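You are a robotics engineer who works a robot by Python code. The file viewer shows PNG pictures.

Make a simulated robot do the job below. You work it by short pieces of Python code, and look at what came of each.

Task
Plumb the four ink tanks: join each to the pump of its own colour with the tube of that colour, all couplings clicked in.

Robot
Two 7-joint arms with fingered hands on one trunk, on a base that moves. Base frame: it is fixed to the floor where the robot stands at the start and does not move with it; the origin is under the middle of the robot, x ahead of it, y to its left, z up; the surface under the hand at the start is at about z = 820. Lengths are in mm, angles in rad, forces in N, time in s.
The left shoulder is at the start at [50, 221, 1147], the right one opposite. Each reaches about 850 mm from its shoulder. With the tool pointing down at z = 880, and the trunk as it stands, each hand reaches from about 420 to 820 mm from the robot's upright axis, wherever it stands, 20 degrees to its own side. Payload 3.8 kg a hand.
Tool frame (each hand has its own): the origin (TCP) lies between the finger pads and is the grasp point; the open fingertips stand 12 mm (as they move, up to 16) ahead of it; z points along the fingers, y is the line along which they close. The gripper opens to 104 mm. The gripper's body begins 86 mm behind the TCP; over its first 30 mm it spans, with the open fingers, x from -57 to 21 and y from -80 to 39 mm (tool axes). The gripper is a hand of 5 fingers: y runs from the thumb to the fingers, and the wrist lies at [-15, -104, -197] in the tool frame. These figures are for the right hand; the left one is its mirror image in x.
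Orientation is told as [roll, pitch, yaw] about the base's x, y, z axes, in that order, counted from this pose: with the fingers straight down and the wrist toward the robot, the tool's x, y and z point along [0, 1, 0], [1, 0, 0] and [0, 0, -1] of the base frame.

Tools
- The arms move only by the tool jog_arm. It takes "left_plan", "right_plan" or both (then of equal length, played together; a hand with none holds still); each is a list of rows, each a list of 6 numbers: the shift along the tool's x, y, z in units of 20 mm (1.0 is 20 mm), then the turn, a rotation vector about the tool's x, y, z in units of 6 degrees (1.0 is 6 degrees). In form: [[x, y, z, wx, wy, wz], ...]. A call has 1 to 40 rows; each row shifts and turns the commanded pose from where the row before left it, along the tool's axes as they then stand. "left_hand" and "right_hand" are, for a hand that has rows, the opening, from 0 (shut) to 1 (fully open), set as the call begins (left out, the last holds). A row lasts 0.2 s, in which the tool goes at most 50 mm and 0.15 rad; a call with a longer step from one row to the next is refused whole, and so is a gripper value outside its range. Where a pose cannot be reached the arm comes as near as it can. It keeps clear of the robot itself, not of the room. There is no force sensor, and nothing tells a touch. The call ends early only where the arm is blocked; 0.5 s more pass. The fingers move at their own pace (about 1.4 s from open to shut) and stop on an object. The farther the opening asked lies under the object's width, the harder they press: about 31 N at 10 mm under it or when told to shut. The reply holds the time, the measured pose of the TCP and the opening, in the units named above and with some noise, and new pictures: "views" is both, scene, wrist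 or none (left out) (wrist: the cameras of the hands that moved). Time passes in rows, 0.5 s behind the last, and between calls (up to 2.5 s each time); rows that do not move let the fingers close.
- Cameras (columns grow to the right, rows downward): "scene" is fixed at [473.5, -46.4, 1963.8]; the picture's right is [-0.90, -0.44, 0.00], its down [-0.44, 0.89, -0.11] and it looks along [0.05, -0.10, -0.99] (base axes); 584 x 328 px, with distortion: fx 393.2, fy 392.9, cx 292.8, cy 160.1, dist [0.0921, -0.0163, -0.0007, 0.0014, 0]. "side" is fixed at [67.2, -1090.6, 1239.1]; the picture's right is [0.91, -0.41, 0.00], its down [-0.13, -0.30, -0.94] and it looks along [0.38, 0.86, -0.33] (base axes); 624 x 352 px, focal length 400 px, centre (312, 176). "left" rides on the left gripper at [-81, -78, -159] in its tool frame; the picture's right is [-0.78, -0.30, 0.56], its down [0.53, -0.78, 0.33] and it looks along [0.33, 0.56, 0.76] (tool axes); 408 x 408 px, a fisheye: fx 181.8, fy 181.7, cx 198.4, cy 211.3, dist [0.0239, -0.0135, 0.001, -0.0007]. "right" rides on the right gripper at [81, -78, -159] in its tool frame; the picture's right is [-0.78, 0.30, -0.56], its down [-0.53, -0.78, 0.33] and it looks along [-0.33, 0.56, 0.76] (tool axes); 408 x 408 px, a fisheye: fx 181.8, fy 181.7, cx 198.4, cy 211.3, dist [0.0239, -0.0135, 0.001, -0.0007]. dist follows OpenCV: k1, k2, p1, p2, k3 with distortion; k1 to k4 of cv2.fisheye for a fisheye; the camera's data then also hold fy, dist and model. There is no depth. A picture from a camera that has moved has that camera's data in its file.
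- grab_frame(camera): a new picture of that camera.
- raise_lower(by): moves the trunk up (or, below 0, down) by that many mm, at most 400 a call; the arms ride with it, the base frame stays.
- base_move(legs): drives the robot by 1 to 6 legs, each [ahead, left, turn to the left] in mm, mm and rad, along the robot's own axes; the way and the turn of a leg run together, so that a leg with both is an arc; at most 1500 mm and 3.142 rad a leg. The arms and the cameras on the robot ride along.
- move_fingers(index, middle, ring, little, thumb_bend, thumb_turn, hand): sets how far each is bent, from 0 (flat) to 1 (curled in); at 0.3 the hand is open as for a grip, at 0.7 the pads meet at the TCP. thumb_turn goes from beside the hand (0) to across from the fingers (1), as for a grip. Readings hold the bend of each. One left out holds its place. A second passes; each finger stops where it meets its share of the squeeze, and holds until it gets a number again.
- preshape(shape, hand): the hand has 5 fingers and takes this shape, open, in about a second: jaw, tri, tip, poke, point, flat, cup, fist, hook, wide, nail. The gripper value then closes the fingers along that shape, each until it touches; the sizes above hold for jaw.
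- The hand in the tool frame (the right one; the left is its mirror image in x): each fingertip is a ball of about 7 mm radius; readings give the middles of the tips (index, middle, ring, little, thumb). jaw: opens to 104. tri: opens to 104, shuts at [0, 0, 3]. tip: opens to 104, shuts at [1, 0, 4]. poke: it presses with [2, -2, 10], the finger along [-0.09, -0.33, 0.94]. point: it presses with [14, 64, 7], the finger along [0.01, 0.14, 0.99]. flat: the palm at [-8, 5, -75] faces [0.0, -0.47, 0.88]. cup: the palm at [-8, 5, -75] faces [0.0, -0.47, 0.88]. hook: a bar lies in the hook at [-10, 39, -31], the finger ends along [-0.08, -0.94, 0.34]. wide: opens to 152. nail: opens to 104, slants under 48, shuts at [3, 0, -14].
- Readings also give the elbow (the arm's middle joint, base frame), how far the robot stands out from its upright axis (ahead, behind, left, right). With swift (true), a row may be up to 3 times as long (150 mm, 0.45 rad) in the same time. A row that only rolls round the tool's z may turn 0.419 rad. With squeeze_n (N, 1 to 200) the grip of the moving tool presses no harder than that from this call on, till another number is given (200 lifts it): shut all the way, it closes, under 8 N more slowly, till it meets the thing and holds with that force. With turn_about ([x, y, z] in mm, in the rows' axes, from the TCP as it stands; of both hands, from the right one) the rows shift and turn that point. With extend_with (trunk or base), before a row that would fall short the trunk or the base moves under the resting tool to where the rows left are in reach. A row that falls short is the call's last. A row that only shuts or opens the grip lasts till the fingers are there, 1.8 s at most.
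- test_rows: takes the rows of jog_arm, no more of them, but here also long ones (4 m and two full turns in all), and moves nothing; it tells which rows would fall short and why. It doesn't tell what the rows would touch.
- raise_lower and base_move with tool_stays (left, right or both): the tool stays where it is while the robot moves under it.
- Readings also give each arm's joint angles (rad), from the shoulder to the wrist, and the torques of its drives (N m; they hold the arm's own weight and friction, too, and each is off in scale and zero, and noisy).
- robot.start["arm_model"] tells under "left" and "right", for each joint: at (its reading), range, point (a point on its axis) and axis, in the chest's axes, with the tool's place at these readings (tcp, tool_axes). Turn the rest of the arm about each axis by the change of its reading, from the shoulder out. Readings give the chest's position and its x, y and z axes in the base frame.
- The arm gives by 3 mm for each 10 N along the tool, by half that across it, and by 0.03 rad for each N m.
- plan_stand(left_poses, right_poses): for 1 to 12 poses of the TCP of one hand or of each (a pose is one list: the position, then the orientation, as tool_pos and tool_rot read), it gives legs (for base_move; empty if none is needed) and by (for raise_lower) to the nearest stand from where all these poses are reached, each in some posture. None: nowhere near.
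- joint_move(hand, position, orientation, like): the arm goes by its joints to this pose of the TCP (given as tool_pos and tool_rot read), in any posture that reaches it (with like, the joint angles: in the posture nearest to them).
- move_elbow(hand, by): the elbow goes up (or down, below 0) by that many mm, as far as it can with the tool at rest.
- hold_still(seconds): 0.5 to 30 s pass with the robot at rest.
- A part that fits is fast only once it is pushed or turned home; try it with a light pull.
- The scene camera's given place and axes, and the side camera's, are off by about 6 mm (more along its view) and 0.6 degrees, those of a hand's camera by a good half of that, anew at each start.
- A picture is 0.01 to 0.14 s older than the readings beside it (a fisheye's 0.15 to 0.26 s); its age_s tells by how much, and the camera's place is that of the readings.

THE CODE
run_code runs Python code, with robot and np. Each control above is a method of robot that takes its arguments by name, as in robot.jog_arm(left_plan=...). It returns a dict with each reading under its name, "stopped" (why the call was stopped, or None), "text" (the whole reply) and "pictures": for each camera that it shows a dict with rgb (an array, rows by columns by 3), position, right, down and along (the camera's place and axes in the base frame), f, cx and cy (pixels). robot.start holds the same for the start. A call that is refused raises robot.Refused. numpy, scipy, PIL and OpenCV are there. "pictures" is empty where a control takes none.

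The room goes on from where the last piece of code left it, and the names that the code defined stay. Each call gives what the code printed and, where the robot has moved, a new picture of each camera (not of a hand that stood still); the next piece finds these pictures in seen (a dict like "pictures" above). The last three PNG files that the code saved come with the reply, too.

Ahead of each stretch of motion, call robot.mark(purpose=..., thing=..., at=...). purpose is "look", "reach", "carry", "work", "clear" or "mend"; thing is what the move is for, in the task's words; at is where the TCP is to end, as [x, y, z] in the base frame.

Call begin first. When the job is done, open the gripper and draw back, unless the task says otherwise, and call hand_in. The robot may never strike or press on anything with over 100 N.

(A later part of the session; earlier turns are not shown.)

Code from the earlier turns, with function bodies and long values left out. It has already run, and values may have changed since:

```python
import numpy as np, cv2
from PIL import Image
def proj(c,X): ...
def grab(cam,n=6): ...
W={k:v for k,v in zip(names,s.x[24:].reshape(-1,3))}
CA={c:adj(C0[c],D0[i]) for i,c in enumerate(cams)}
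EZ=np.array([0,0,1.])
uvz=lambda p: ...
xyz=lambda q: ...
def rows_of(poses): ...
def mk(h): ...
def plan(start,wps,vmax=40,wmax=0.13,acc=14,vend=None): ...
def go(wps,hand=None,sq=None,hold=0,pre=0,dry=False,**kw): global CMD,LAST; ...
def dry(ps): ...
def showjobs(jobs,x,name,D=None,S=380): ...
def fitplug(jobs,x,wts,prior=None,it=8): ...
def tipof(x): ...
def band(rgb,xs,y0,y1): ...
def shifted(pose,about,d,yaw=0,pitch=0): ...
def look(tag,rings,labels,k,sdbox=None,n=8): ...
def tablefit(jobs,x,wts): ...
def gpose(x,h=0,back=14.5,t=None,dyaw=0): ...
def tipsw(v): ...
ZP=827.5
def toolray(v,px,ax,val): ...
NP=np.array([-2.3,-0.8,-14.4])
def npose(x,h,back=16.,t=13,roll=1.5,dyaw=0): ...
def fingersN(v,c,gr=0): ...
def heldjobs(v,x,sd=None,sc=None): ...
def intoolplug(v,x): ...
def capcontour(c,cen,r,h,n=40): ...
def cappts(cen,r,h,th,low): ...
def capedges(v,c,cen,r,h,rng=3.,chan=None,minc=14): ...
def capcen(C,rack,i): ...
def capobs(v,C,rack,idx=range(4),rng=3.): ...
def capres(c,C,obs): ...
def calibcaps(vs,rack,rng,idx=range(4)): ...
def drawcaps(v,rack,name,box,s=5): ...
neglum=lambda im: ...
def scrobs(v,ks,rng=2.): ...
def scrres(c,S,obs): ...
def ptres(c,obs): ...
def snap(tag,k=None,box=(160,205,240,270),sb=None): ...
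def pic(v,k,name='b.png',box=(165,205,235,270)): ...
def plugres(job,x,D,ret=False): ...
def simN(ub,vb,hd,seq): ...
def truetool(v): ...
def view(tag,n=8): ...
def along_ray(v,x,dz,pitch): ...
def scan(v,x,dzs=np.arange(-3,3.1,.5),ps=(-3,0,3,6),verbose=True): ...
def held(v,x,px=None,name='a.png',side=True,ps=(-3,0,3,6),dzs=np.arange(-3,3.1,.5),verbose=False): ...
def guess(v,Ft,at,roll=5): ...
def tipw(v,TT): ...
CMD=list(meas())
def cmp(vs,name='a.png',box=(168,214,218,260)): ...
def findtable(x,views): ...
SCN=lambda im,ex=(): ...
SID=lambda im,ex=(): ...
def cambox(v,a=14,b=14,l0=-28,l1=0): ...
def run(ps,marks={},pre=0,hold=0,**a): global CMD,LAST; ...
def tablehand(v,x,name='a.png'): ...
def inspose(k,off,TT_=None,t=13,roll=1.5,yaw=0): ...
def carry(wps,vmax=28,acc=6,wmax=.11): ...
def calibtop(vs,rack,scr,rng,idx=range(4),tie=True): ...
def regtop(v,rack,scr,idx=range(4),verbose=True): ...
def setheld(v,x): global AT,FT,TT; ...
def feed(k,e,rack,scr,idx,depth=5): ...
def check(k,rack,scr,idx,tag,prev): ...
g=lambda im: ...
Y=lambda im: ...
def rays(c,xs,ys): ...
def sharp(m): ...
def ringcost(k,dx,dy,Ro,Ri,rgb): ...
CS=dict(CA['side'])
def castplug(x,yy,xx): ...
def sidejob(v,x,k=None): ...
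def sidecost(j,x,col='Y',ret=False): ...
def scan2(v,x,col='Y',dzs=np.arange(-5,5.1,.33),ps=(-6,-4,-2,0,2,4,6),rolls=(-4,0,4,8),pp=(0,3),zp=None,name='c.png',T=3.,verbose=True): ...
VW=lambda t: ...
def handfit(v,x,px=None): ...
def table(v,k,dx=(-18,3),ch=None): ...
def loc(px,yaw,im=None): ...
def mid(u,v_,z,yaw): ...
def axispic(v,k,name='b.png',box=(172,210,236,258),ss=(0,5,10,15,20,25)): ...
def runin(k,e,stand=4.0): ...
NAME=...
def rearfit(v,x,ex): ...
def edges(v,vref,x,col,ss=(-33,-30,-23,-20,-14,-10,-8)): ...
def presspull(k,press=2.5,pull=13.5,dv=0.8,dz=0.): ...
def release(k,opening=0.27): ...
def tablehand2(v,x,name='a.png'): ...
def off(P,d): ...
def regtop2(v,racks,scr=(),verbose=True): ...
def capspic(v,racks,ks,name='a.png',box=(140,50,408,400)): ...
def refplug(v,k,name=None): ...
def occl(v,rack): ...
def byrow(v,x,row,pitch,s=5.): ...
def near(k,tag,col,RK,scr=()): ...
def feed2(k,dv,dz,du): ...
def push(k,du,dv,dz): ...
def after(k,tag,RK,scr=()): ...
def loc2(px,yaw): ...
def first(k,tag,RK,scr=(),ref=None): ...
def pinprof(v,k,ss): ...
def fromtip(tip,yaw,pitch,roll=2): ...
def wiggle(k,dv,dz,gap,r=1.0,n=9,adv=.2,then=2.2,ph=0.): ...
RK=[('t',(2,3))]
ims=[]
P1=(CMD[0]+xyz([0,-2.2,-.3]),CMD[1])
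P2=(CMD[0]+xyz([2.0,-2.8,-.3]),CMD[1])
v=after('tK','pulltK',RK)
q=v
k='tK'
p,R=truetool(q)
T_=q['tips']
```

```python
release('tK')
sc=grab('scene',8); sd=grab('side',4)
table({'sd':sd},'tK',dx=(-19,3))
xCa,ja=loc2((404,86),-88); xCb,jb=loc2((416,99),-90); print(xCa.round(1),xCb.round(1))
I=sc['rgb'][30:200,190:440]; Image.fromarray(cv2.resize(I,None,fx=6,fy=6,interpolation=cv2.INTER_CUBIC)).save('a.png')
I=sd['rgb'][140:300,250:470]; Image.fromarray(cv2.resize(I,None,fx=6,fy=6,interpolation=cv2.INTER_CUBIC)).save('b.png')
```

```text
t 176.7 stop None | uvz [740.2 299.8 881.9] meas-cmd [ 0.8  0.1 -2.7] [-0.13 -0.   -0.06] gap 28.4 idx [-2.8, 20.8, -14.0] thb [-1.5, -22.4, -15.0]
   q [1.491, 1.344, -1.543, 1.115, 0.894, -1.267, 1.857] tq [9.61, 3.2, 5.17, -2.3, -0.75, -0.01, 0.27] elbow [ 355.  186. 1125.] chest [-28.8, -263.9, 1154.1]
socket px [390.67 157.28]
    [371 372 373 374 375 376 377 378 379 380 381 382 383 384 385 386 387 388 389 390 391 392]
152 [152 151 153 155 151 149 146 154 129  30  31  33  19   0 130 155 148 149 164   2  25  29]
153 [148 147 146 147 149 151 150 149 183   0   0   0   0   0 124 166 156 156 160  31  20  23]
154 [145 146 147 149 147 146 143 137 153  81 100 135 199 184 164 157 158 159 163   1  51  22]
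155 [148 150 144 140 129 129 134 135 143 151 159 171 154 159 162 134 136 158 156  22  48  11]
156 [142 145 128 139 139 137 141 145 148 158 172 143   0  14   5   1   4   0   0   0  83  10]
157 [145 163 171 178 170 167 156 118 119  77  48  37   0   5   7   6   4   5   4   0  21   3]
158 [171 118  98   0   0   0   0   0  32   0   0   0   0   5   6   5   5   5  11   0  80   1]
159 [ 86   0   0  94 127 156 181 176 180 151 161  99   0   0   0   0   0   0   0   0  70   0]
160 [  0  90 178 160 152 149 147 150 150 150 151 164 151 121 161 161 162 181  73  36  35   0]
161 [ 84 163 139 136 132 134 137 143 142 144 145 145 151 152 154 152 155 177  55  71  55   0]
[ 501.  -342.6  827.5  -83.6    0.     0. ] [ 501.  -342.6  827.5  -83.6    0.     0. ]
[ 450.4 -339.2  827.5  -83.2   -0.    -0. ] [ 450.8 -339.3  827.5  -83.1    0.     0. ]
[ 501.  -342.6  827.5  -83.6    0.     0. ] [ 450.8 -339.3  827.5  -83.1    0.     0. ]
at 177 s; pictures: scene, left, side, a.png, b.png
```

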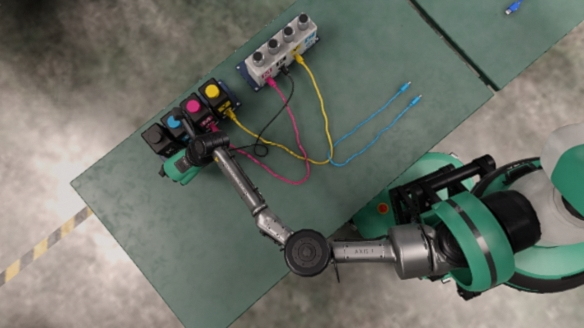

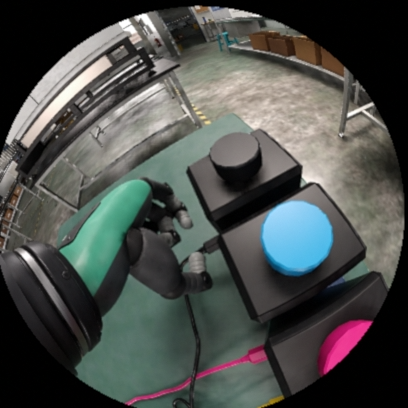

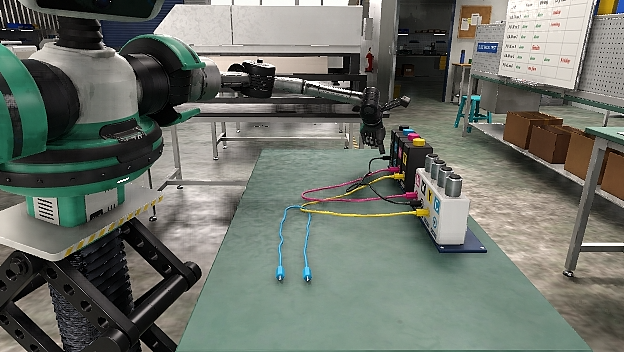

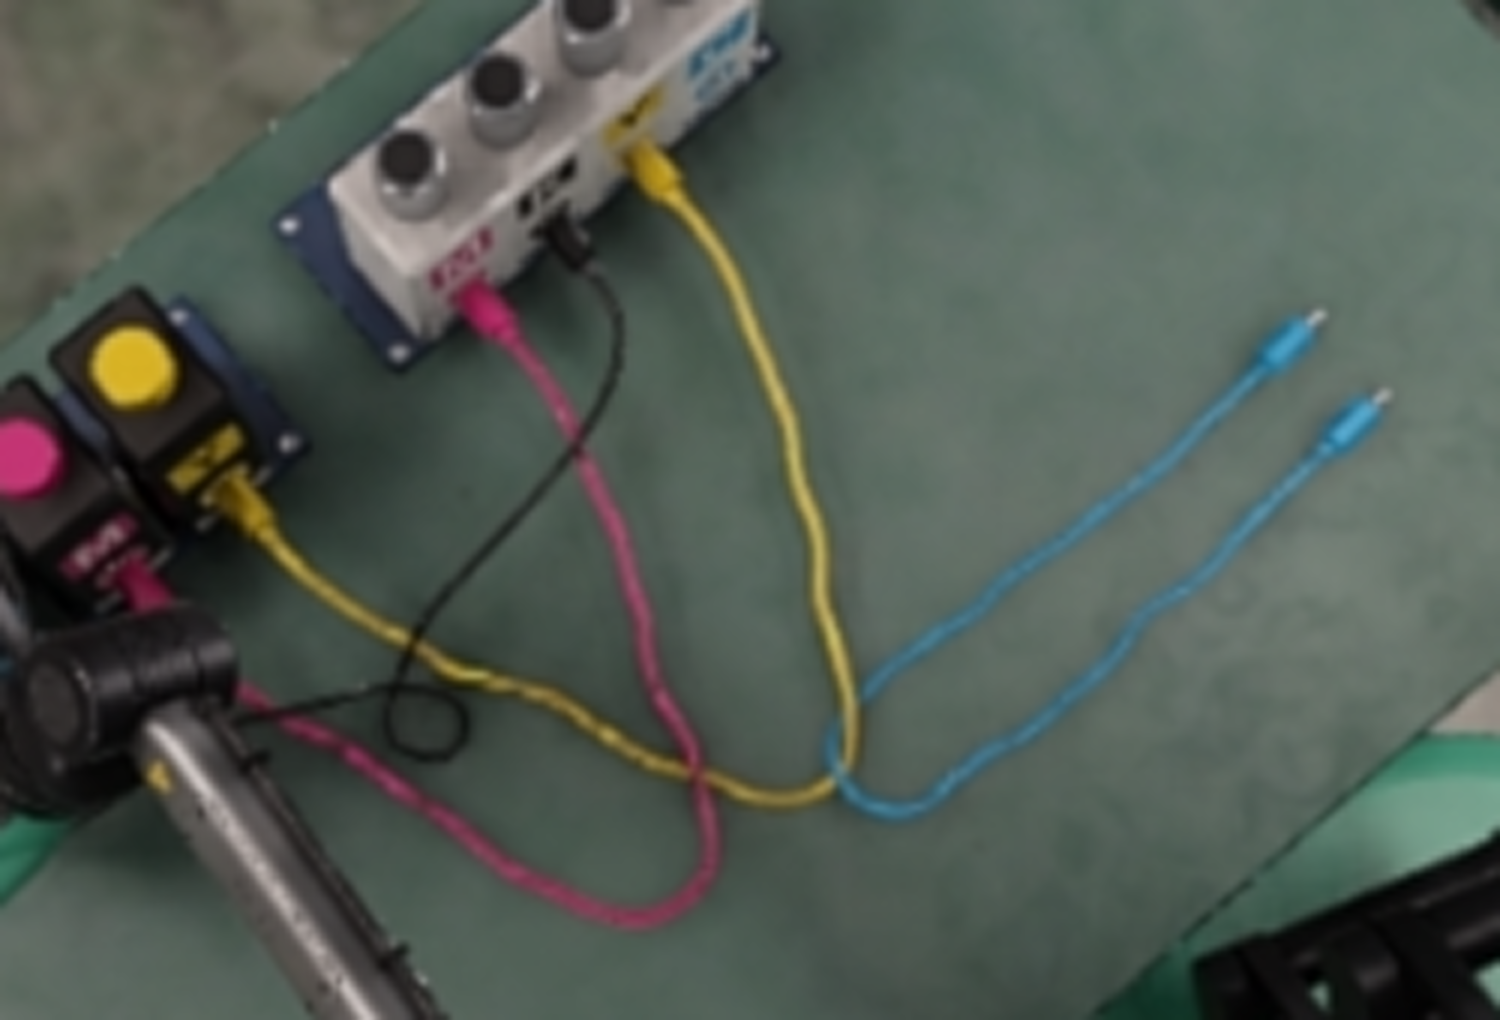

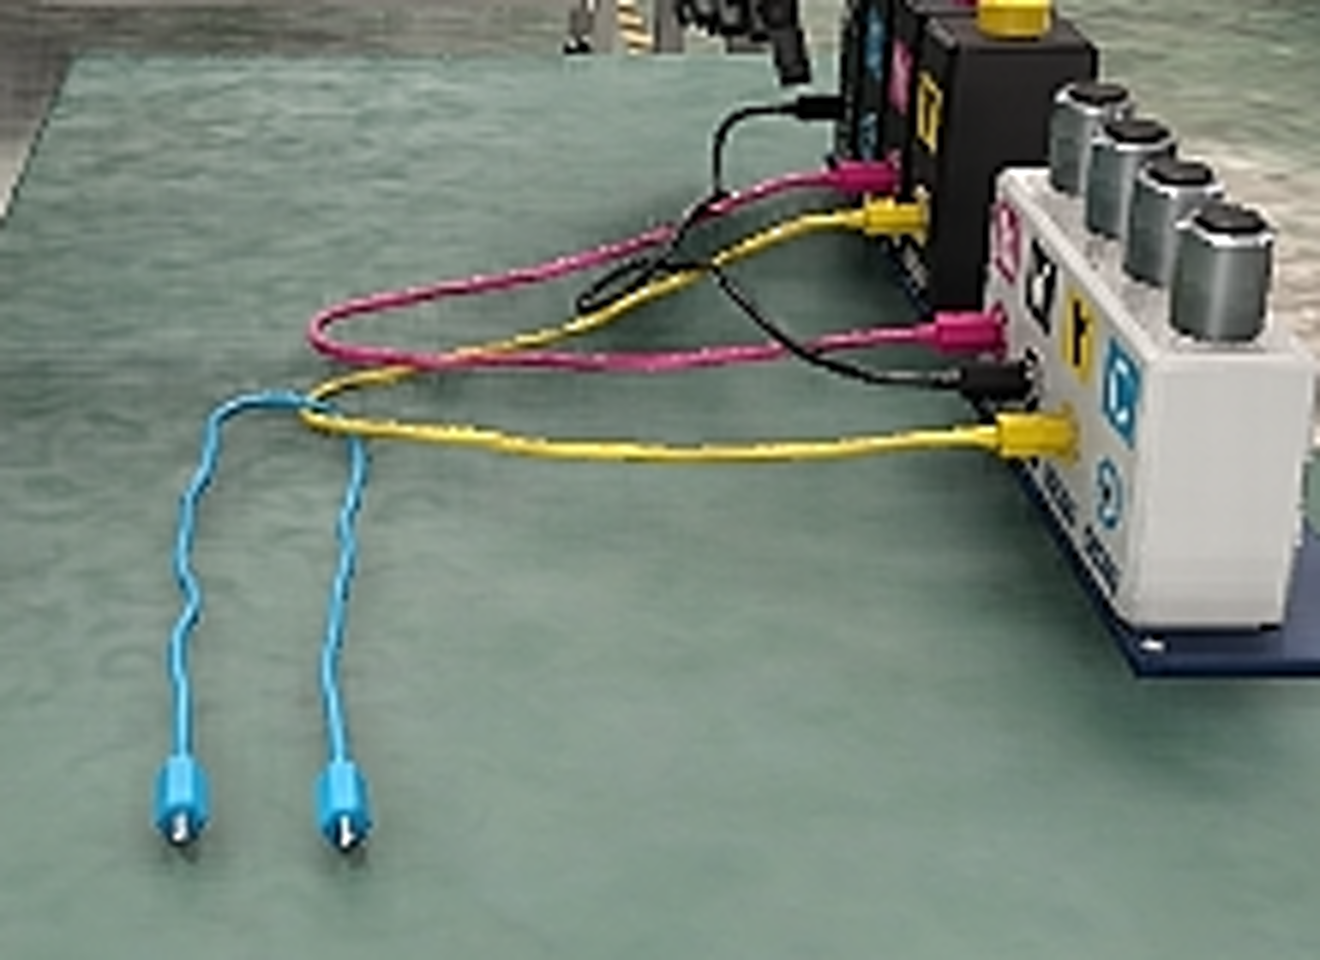

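```python
showjobs(ja+jb,xCa,'a.png',S=400) if False else None
showjobs(ja,xCa,'a.png',S=500); showjobs(jb,xCb,'b.png',S=500)
x=xCa
wp=[mid(690,235,925,-8),mid(615,10,935,-40),mid(530,-245,905,-76)]+[off(npose(x,h,back=17.3),[0,1.2,0]) for h in (40,16,1.7)]
ps=plan(CMD,wp,vmax=40,acc=11,vend=(5,6)); print(len(ps),dry(ps))
G_=wp[-1]
wc=[(G_[0]+16*EZ,G_[1]),mid(545,-300,875,-68),mid(630,-235,882,-32),inspose('pC',[-45,0,2]),inspose('pC',[-9,-1,0])]
ps2=plan(G_,wc,vmax=28,acc=6,wmax=.11); print(len(ps2))
def dry2(ps):
    rows=rows_of([tuple(CMD)]+ps)
    s=robot.test_rows(left_plan=rows)['text']; return s[:400]
sub=ps[::3]+[ps[-1]]+ps2[2::2]+[ps2[-1]]
print(len(sub),dry(sub[1:]))
```

```text
24 ok
22
20 ok
at 177 s; pictures: scene, side, a.png, b.png
```

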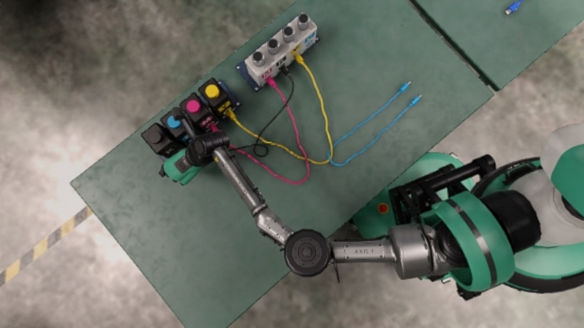

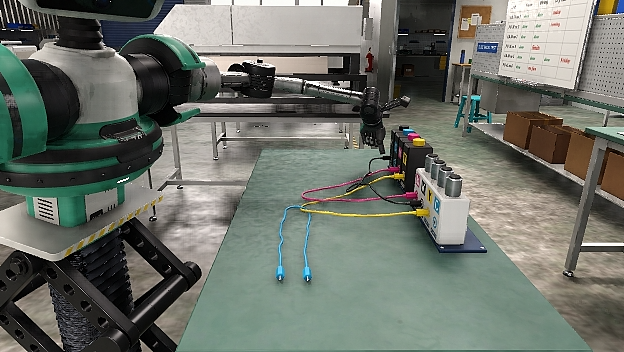

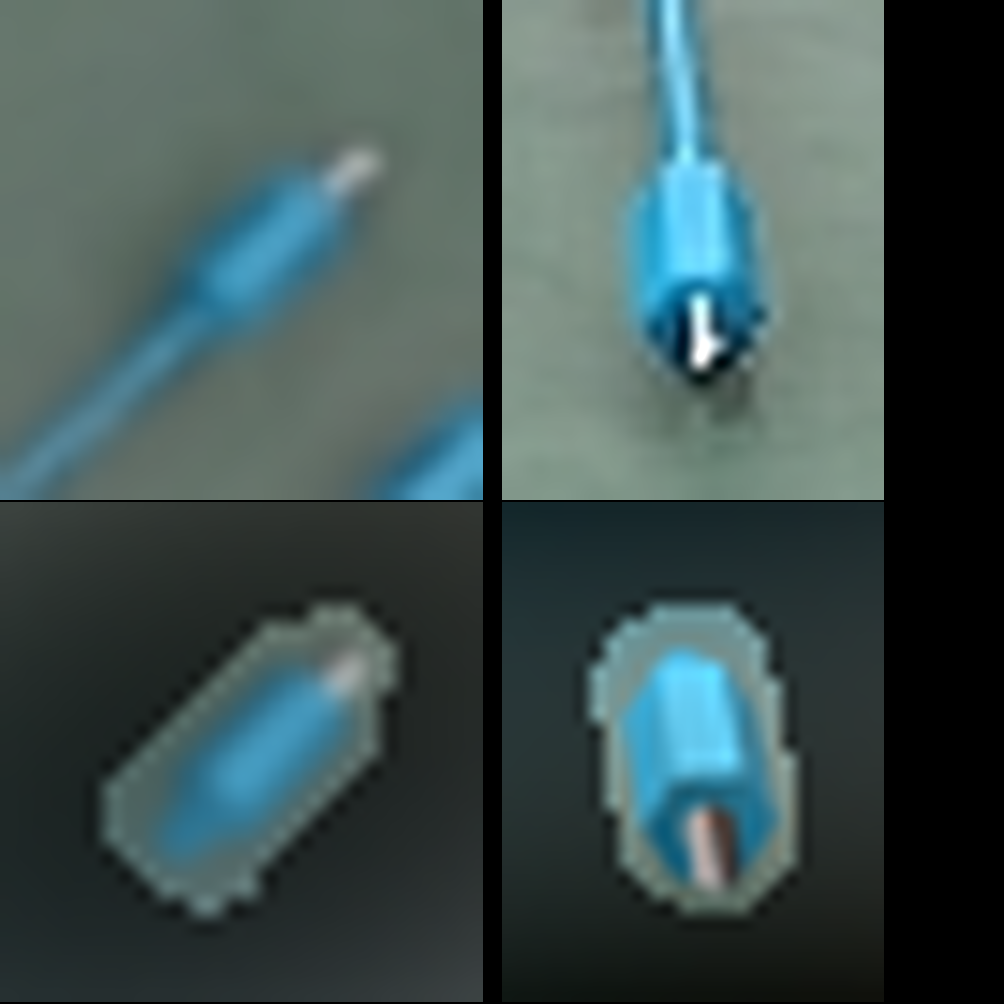

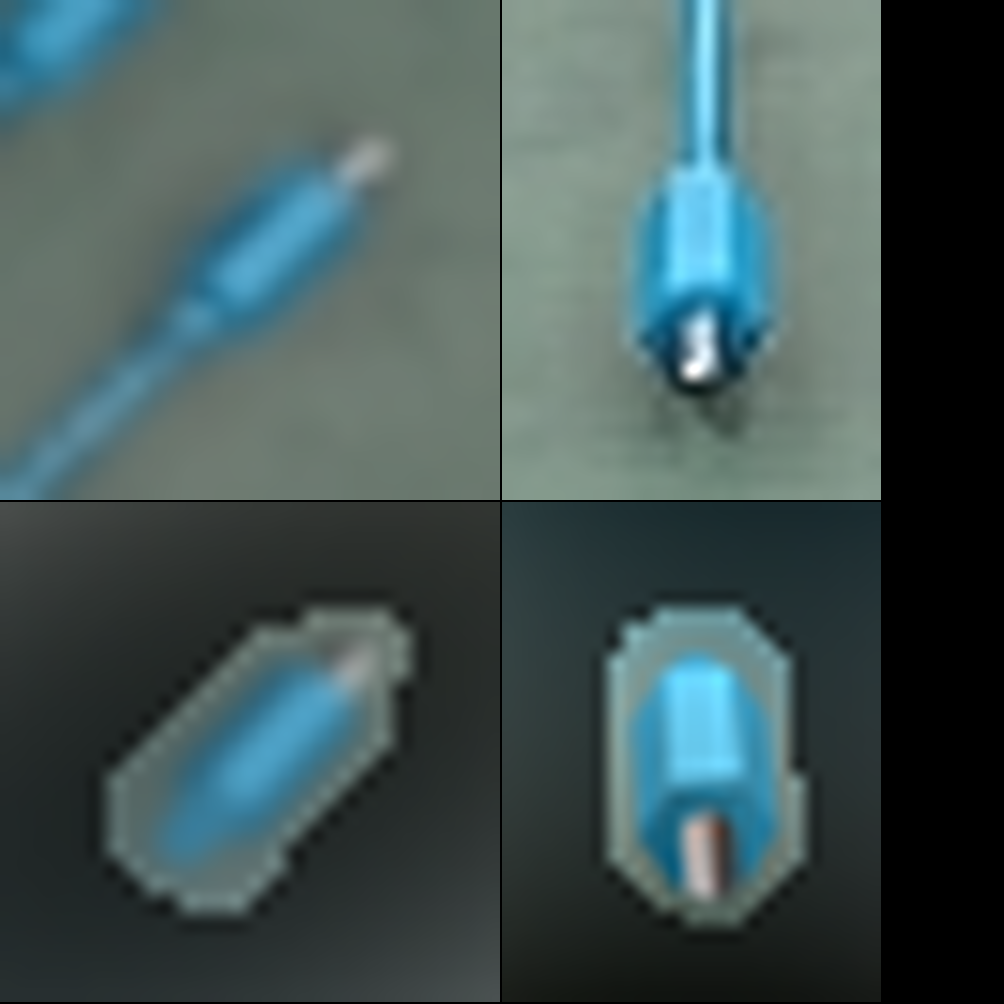

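```python
def cost_of(jobs,x): 
    return [float(np.sum(np.square(plugres(x,j_)))) for j_ in jobs]
def recti(cam,rgb,c,half=45,s=8):
    g=np.arange(-half,half,1/s); uu,vv=np.meshgrid(g,g,indexing='ij')
    P_=np.stack([c[0]-uu,c[1]-vv,np.full_like(uu,ZP)],-1).reshape(-1,3)
    Pb=np.array(xyz([0,0,0]))+P_@np.array([xyz([1,0,0])-xyz([0,0,0]),xyz([0,1,0])-xyz([0,0,0]),xyz([0,0,1])-xyz([0,0,0])])
    q=proj(cam,Pb).reshape(len(g),len(g),2).astype(np.float32)
    return cv2.remap(rgb.astype(np.float32),q[...,0],q[...,1],cv2.INTER_CUBIC),uu,vv
ims=[]
for x in (xCa,xCb):
    c=x[:2]+[0,10]
    for cam,rgb in ((CA['scene'],sc['rgb']),(CS,sd['rgb'])):
        I,uu,vv=recti(cam,rgb,c,half=35,s=6)
        m=np.clip(I[...,2]-I[...,0]-15,0,None)
        vs_=c[1]-vv[0]; us_=c[0]-uu[:,0]
        out=[]
        for vq in np.arange(x[1]+2,x[1]+42,5):
            jx=np.argmin(abs(vs_-vq)); wgt=m[:,jx]*(abs(us_-x[0])<16); out.append((round(vq,1),round(float((wgt*us_).sum()/wgt.sum()),2),int(wgt.sum()/6)))
        print(out)
        ims.append(np.clip(I,0,255).astype(np.uint8))
Image.fromarray(np.vstack([np.hstack(ims[:2]),np.hstack(ims[2:])])).save('a.png')
```

```text
[(np.float64(-340.6), 499.5, 1398), (np.float64(-335.6), 499.19, 1640), (np.float64(-330.6), 499.03, 1656), (np.float64(-325.6), 498.76, 1664), (np.float64(-320.6), 498.37, 1530), (np.float64(-315.6), 498.13, 1062), (np.float64(-310.6), 497.91, 679), (np.float64(-305.6), 497.58, 571)]
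[(np.float64(-340.6), 498.86, 1290), (np.float64(-335.6), 498.8, 2029), (np.float64(-330.6), 498.6, 2254), (np.float64(-325.6), 498.23, 2140), (np.float64(-320.6), 498.11, 2146), (np.float64(-315.6), 498.17, 1975), (np.float64(-310.6), 498.35, 1492), (np.float64(-305.6), 498.08, 915)]
[(np.float64(-337.3), 449.25, 1426), (np.float64(-332.3), 449.01, 1590), (np.float64(-327.3), 448.52, 1559), (np.float64(-322.3), 448.1, 1571), (np.float64(-317.3), 447.89, 1469), (np.float64(-312.3), 447.65, 989), (np.float64(-307.3), 447.4, 595), (np.float64(-302.3), 447.22, 439)]
[(np.float64(-337.3), 449.74, 1384), (np.float64(-332.3), 449.56, 2080), (np.float64(-327.3), 449.33, 2267), (np.float64(-322.3), 449.04, 2154), (np.float64(-317.3), 448.69, 2113), (np.float64(-312.3), 448.29, 1848), (np.float64(-307.3), 447.89, 1333), (np.float64(-302.3), 447.55, 822)]
at 177 s; pictures: a.png
```

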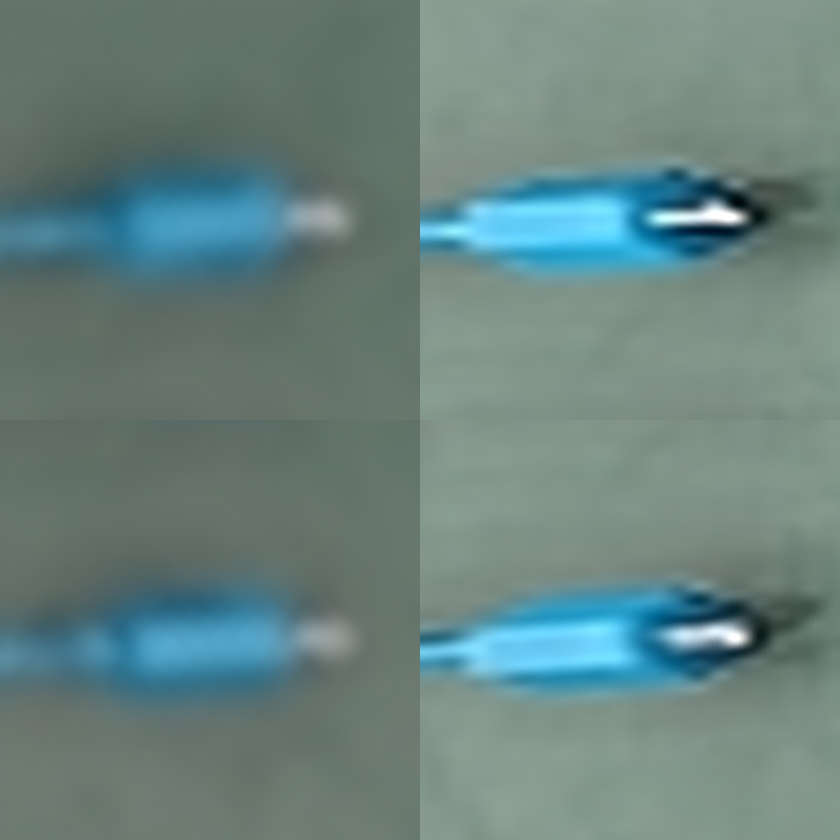

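```python
xCa=np.array([499.4,-345.2,827.5,-87,0,0]); xCb=np.array([449.8,-342.8,827.5,-86.3,0,0]); x=xCa
wp=[mid(690,235,925,-8),mid(615,10,935,-42),mid(530,-245,905,-79)]+[off(npose(x,h,back=17.3),[0,1.2,0]) for h in (40,16,1.7)]
robot.mark(purpose='reach',thing='cyan tube coupling',at=wp[-1][0].tolist())
go(wp,vmax=40,acc=11,vend=(5,6),hold=1,hand=0.27)
v=snap('downC1'); xt=tablehand2(v,x); cmp([VW('downM1'),v],'b.png',box=(155,205,225,275))
```

```text
t 181.9 stop None | uvz [ 502.8 -327.   820.9] meas-cmd [3.1 0.7 6.2] [-0.33  0.8  -0.09] gap 27.8 idx [-2.8, 20.8, -14.0] thb [-2.5, -19.4, -15.5]
   q [1.428, 0.723, -1.765, 2.204, 0.471, -1.456, 2.066] tq [2.38, -1.74, -0.93, 1.09, 1.35, 0.61, -0.07] elbow [ 450.   43. 1076.] chest [-27.6, -263.9, 1153.8]
(array([ 523.1, -326.4,  835.3]), array([ 482.9, -327.8,  836.2])) [0.71, 0.93, 0.95, 0.96, 0.5, 1.0]
plug [ 498.9 -343.7  827.5  -84.4    0.     0. ] in tool [array([-16.69,  -4.3 ,  -3.03]), array([-0.97,  0.05,  0.23])]
at 182 s; pictures: scene, left, side, a.png, b.png
```

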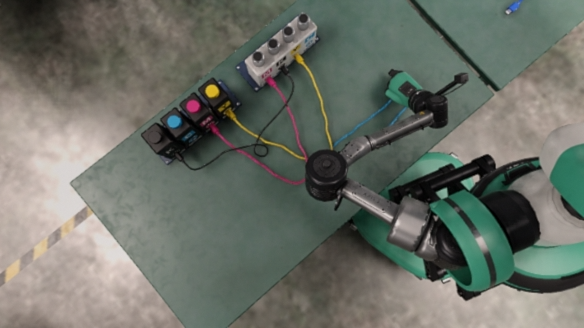

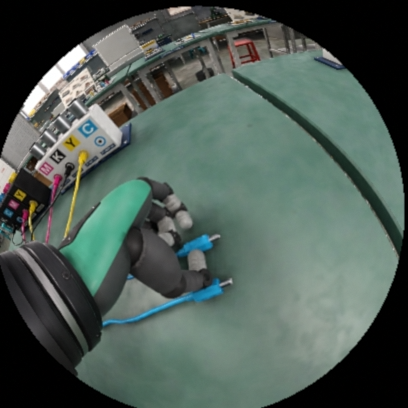

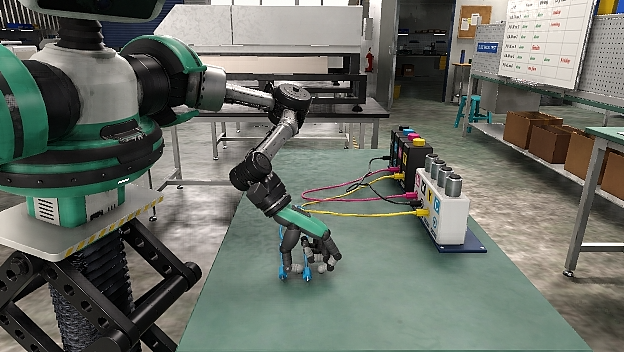

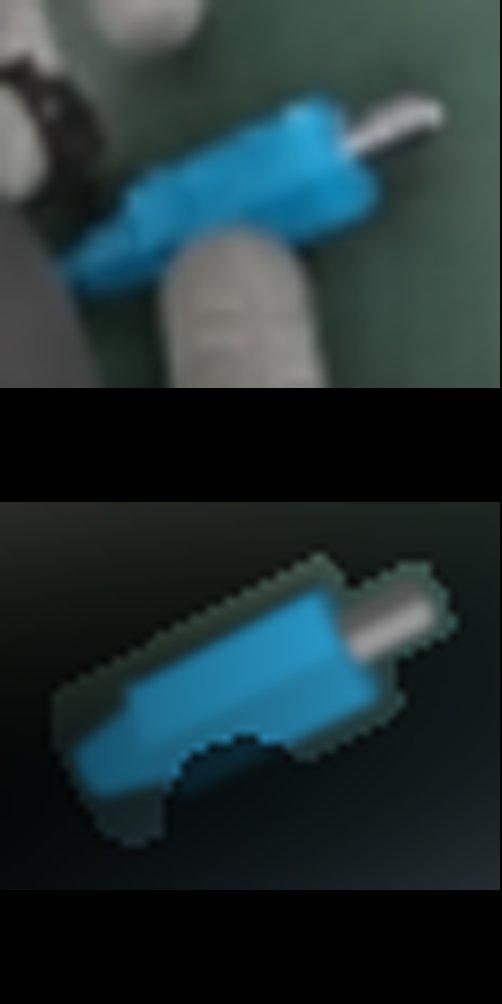

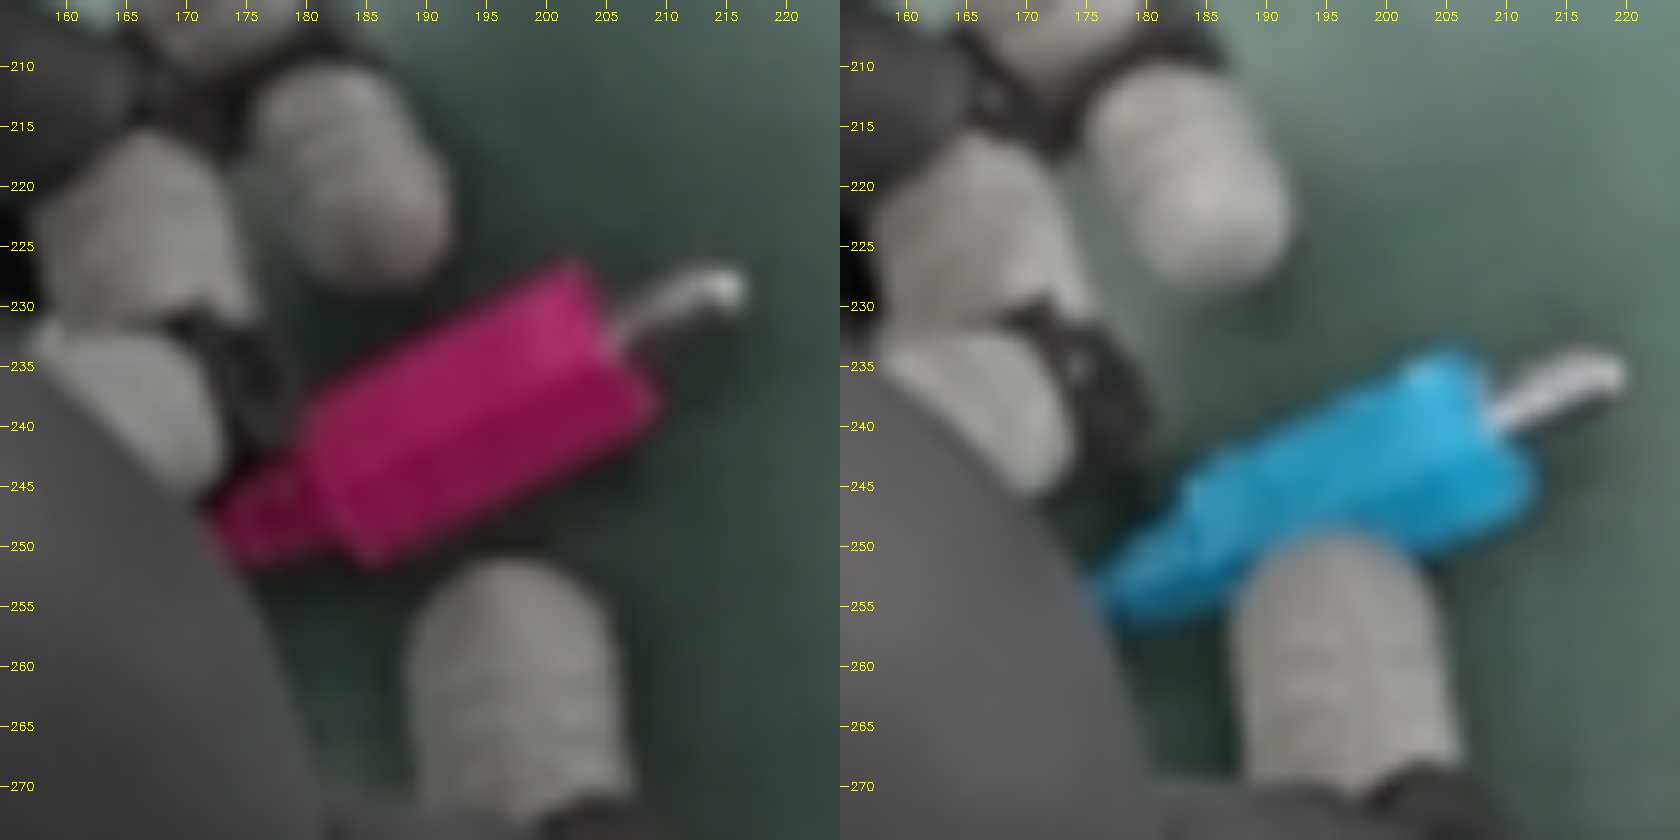

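```python
def sideprof(q,half=75,s=4):
    p,R=truetool(q); c=p+R@NP; yd=R[:,1].copy(); yd[2]=0; yd/=np.linalg.norm(yd)
    gy=np.arange(-half,half,1/s); gz=np.arange(70,-15,-1/s); zz,yy=np.meshgrid(gz,gy,indexing='ij')
    P_=np.r_[c[:2],820.2]+yy[...,None]*yd+zz[...,None]*EZ
    q2=proj(CS,P_.reshape(-1,3)).reshape(len(gz),len(gy),2).astype(np.float32)
    I=cv2.remap(q['sd']['rgb'].astype(np.float32),q2[...,0],q2[...,1],cv2.INTER_CUBIC); I=(np.clip(I/255,0,1)**.7*255).astype(np.uint8).copy()
    for y_ in range(-70,71,10): cv2.line(I,(int((y_+half)*s),330),(int((y_+half)*s),340),(255,0,0),1); cv2.putText(I,str(y_),(int((y_+half)*s)-10,325),0,.35,(255,0,0))
    for z_ in (0,14.5): cv2.line(I,(0,int((70-z_)*s)),(I.shape[1],int((70-z_)*s)),(255,255,0),1)
    cv2.putText(I,q['tag'],(5,15),0,.5,(255,0,0)); return I
tags=['downC1','downM2','gripM2','downK1','gripK1','gripK2']
ims=[sideprof(VW(t_)) for t_ in tags]
Image.fromarray(np.vstack([np.hstack(ims[:3]),np.hstack(ims[3:])])).save('a.png')
for t_ in tags: print(t_,VW(t_)['tips'].round(1).tolist(), uvz(VW(t_)['tool'][0]).round(1))
print(NP)
I=v['rgb'][220:330,150:260]; Image.fromarray(cv2.resize(I,None,fx=8,fy=8,interpolation=cv2.INTER_CUBIC)).save('b.png')
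```

```text
downC1 [[-2.8, 20.8, -14.0], [7.8, -3.9, -47.7], [24.7, -7.2, -56.4], [36.7, -7.6, -61.3], [-2.5, -19.4, -15.5]] [ 502.8 -327.   820.9]
downM2 [[-1.6, 21.8, -14.1], [9.4, -4.1, -47.4], [24.9, -6.8, -55.3], [36.9, -8.1, -61.9], [-2.6, -21.9, -15.2]] [417.9 141.5 815. ]
gripM2 [[-3.6, 11.1, -12.4], [8.7, -3.5, -52.6], [24.8, -6.9, -59.8], [36.8, -7.4, -65.7], [-2.5, -13.9, -15.0]] [417.7 141.5 815.4]
downK1 [[-2.7, 22.0, -12.7], [8.9, -4.0, -46.8], [24.6, -6.6, -55.6], [35.9, -7.5, -61.8], [-1.6, -21.5, -14.7]] [ 636.7 -352.3  814.4]
gripK1 [[-2.4, 11.0, -14.6], [8.1, -3.8, -56.3], [25.0, -5.9, -62.9], [36.4, -7.5, -67.5], [-3.1, -13.7, -15.0]] [ 636.5 -353.4  814.4]
gripK2 [[-3.6, 11.8, -13.7], [8.9, -4.1, -49.9], [25.3, -6.9, -58.4], [35.5, -7.9, -64.0], [-2.8, -15.6, -15.8]] [ 602.8 -436.3  812.8]
[ -2.3  -0.8 -14.4]
at 182 s; pictures: a.png, b.png
```

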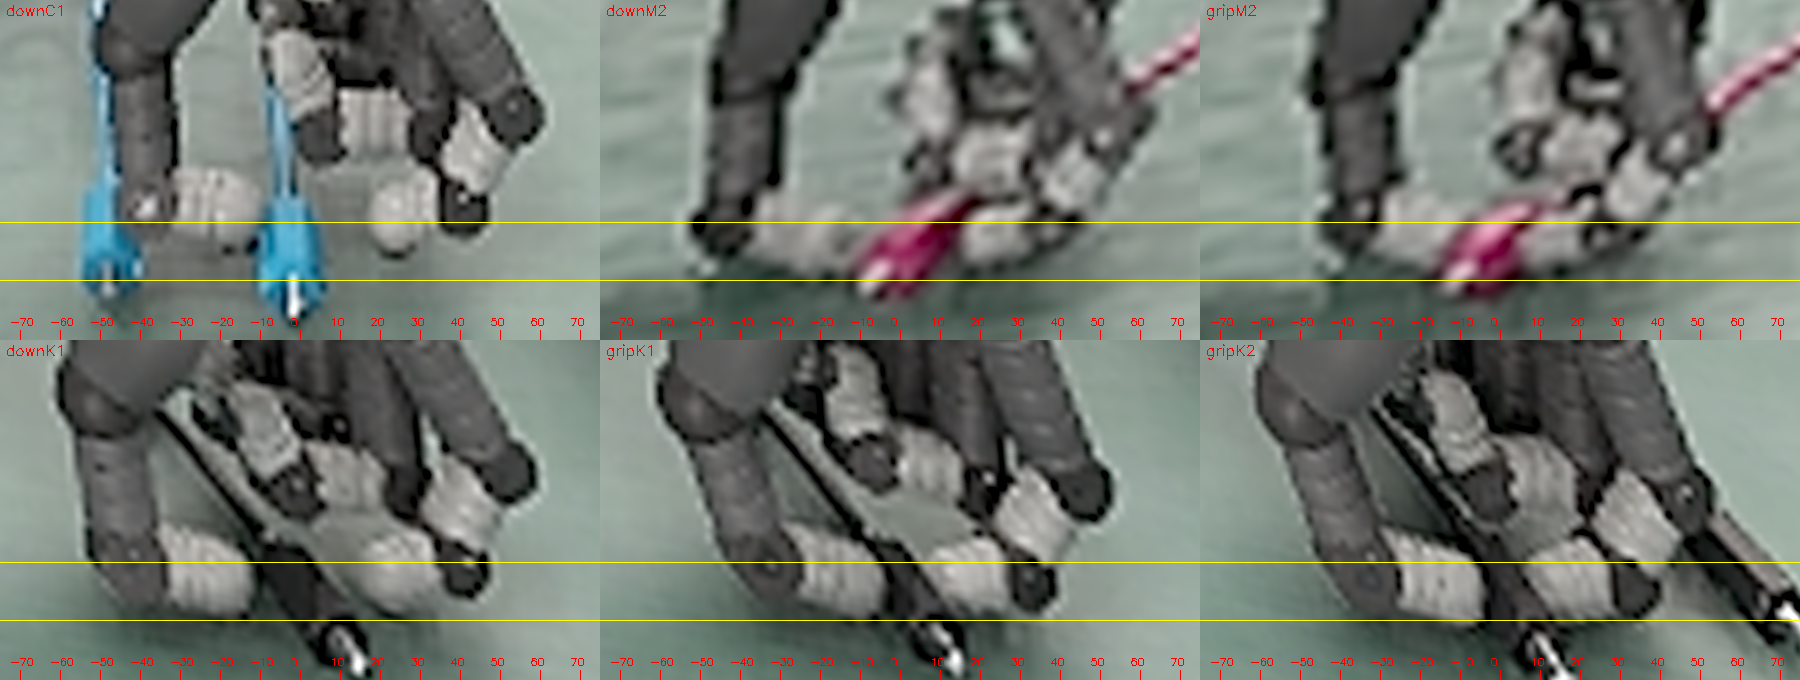

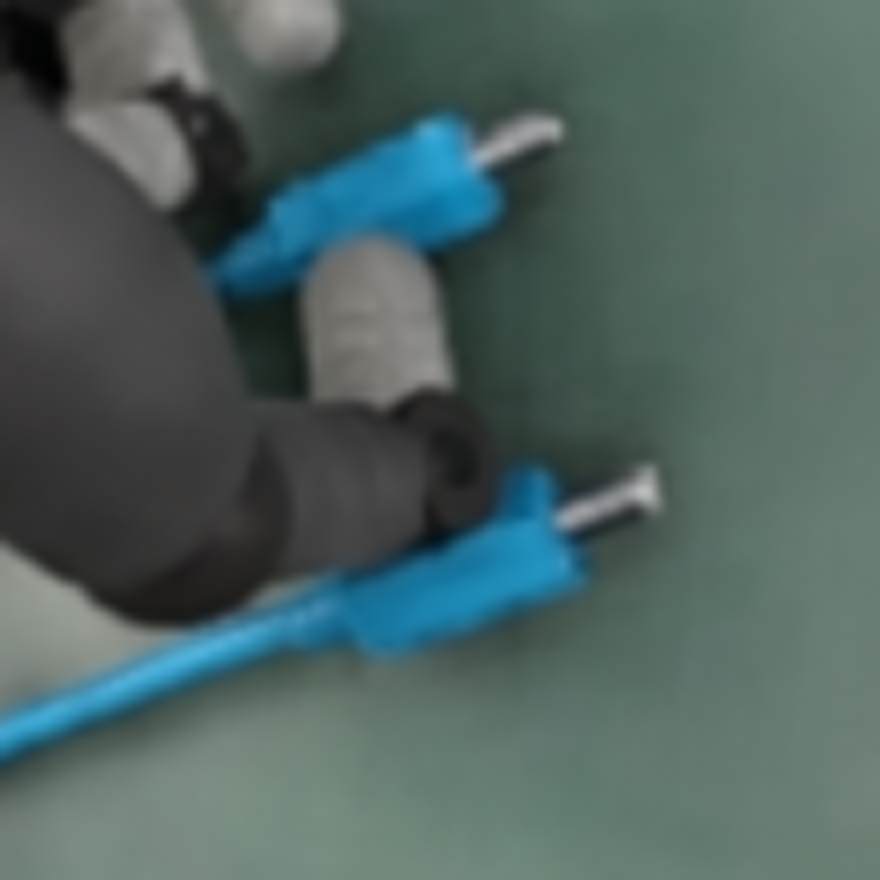

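```python
c0=CMD[0].copy(); R_=CMD[1].copy()
pts_=[(4.0,0,3.0),(5.5,0,0.8),(5.0,0,-0.2),(2.8,0,-0.2),(0.8,0,0)]
ps=[tuple(CMD)]+[(c0+xyz(list(d_)),R_) for d_ in pts_]
robot.mark(purpose='mend',thing='cyan tube coupling',at=ps[-1][0].tolist())
run(ps,hold=1,left_hand=0.205)
v=snap('downC1b'); xt=tablehand2(v,xCa); cmp([VW('downM1'),v],'b.png',box=(155,205,225,275))
Image.fromarray(np.hstack([sideprof(VW('downC1')),sideprof(v)])).save('c.png')
```

```text
t 183.3 stop None | uvz [ 501.7 -326.8  814.6] meas-cmd [ 1.1  0.9 -0.1] [-0.   -0.1  -0.03] gap 21.5 idx [-1.8, 17.6, -12.3] thb [-1.8, -19.1, -14.9]
   q [1.433, 0.71, -1.798, 2.203, 0.442, -1.461, 2.093] tq [10.52, 0.16, 5.51, 0.41, -0.66, -0.24, 0.25] elbow [ 454.   41. 1076.] chest [-29.2, -264.3, 1152.5]
(array([ 518.1, -326.2,  827.1]), array([ 481.4, -327.5,  828.6])) [0.72, 0.93, 0.95, 0.97, 0.5, 1.0]
plug [ 499.4 -344.9  827.5  -87.6   -0.     0. ] in tool [array([-19.26,  -2.07,  -9.23]), array([-0.97, -0.01,  0.22])]
at 183 s; pictures: scene, left, side, a.png, b.png, c.png
```

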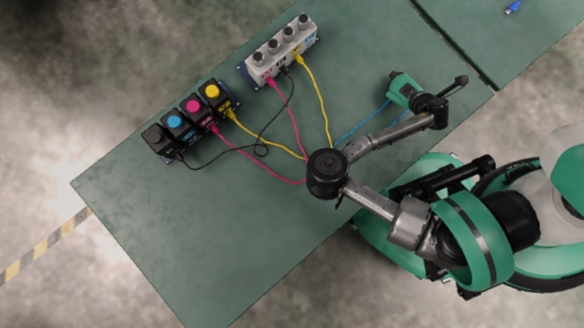

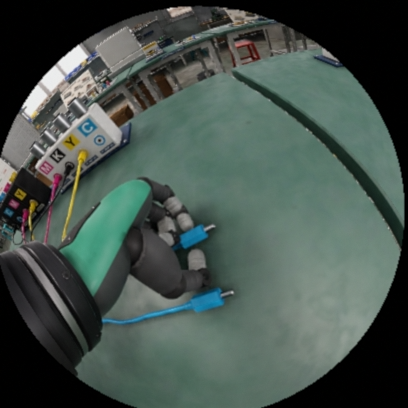

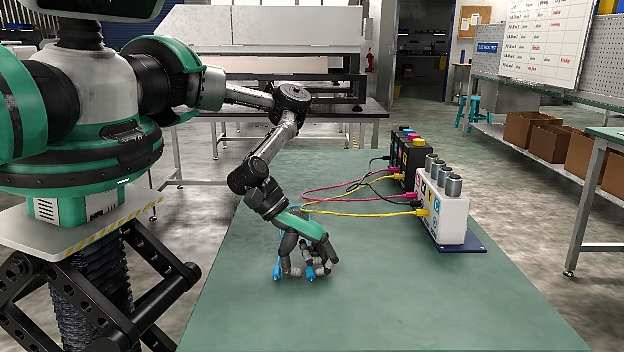

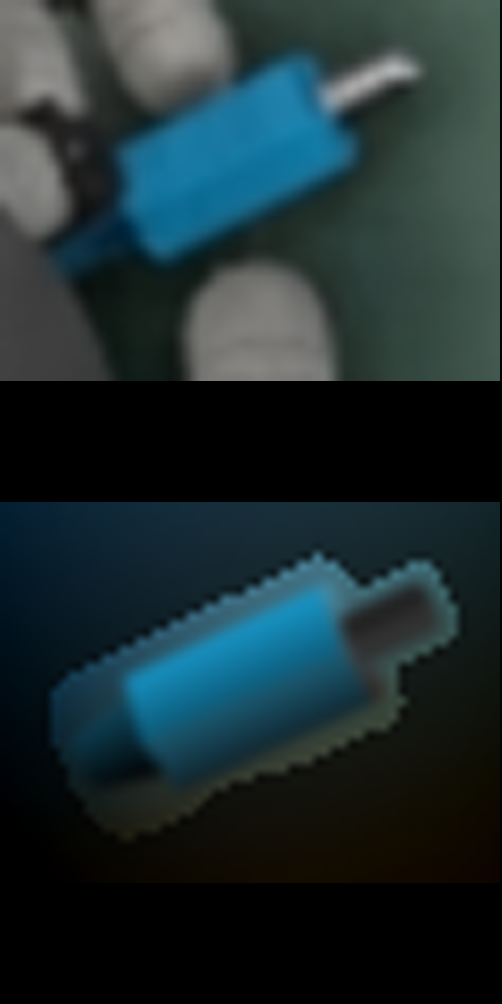

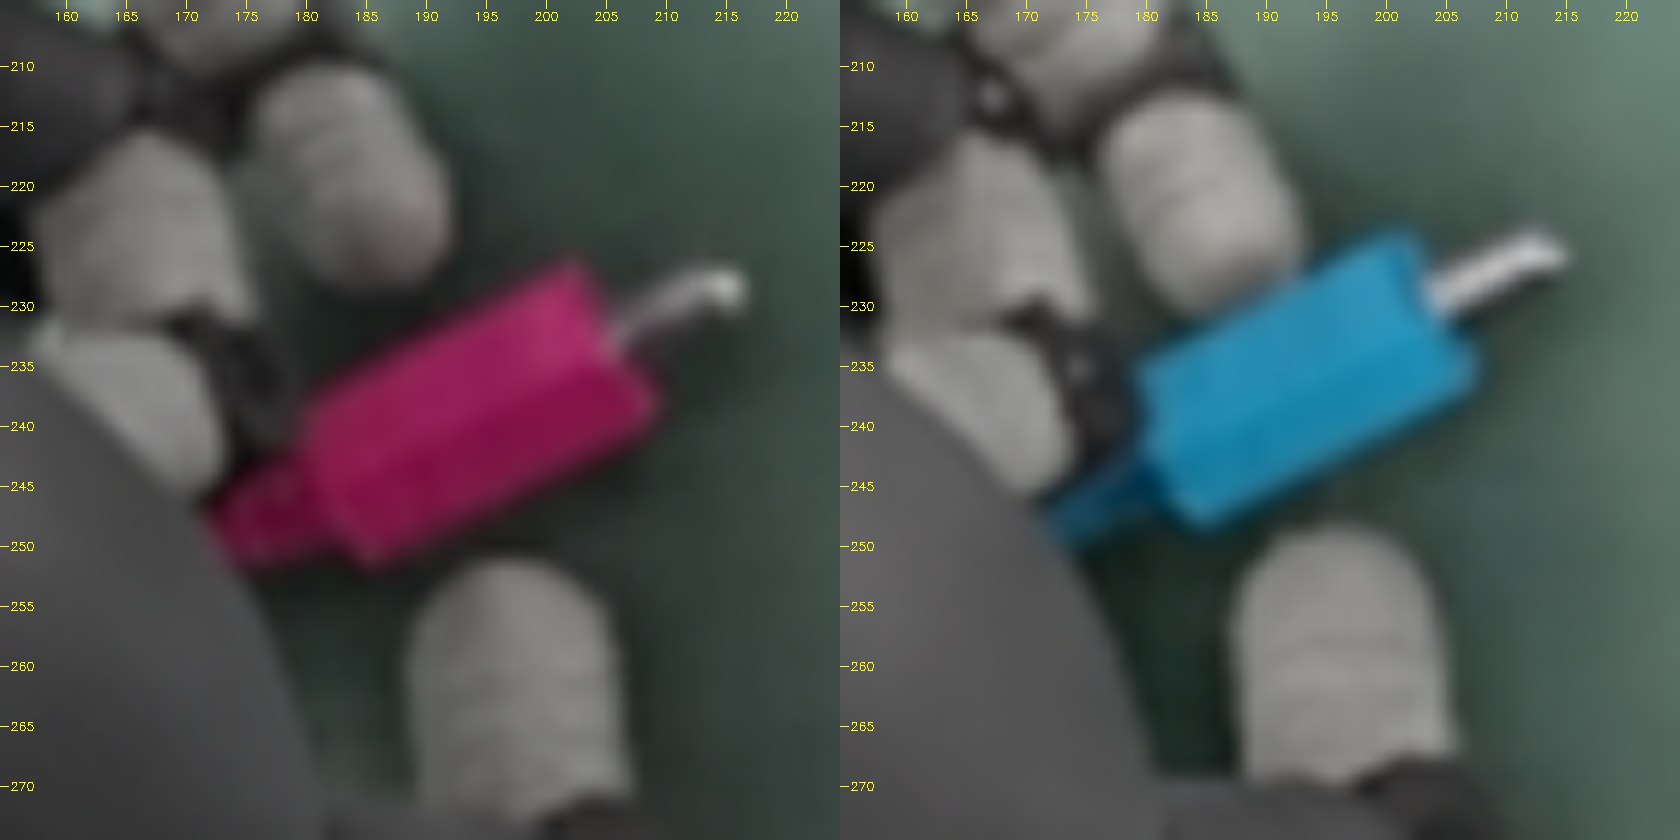

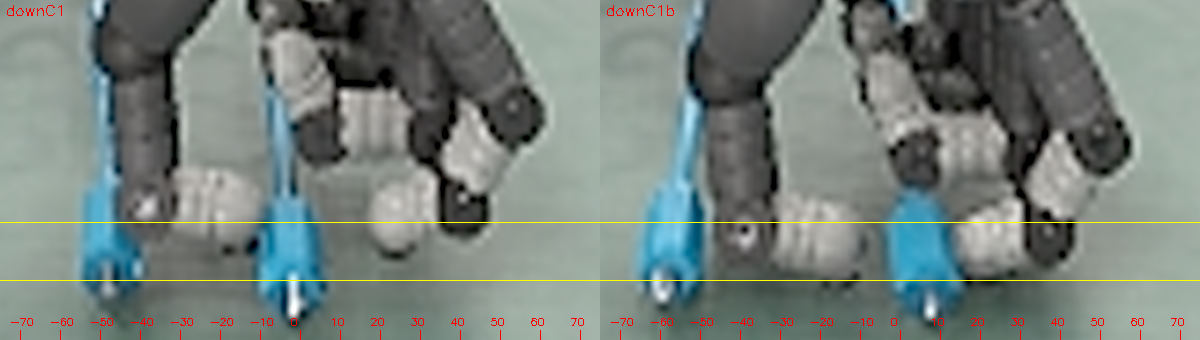

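```python
P=off(tuple(CMD),[3.0,0,0])
robot.mark(purpose='reach',thing='cyan tube coupling',at=P[0].tolist())
run([tuple(CMD),P])
go([],hand=0.0,sq=5,hold=1)
v=snap('gripC1'); cmp([VW('gripM1'),v],'b.png',box=(155,205,225,275))
wc=[(CMD[0]+16*EZ,CMD[1]),mid(550,-298,875,-68),mid(635,-235,882,-32),inspose('pC',[-45,0,2]),inspose('pC',[-9,-1,0])]
ps=plan(CMD,wc,vmax=28,acc=6,wmax=.11); print(len(ps),dry(ps[1:]))
```

```text
t 183.8 stop None | uvz [ 504.4 -326.1  814.2] meas-cmd [ 0.9  1.5 -0.5] [ 0.11 -0.04 -0.03] gap 21.7 idx [-1.8, 17.6, -12.3] thb [-1.8, -19.1, -14.9]
   q [1.433, 0.712, -1.796, 2.196, 0.445, -1.454, 2.087] tq [10.87, -0.13, 5.1, 0.58, -0.61, -0.02, 0.21] elbow [ 454.   44. 1077.] chest [-29.3, -264.3, 1152.5]
t 185.1 stop None | uvz [ 504.7 -326.1  814.4] meas-cmd [ 1.2  1.6 -0.3] [-0.   -0.1  -0.03] gap 11.0 idx [-2.5, 11.9, -13.4] thb [-3.5, -14.9, -15.1]
   q [1.433, 0.712, -1.796, 2.196, 0.443, -1.454, 2.087] tq [10.7, -0.07, 5.09, 0.77, -0.61, -0.18, 0.13] elbow [ 454.   44. 1077.] chest [-29.3, -264.3, 1152.5]
(array([ 515.9, -325.8,  828.6]), array([ 489.1, -327.7,  829.7])) [0.74, 0.96, 0.98, 0.99, 0.5, 1.0]
22 ok
at 185 s; pictures: scene, left, side, b.png
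```

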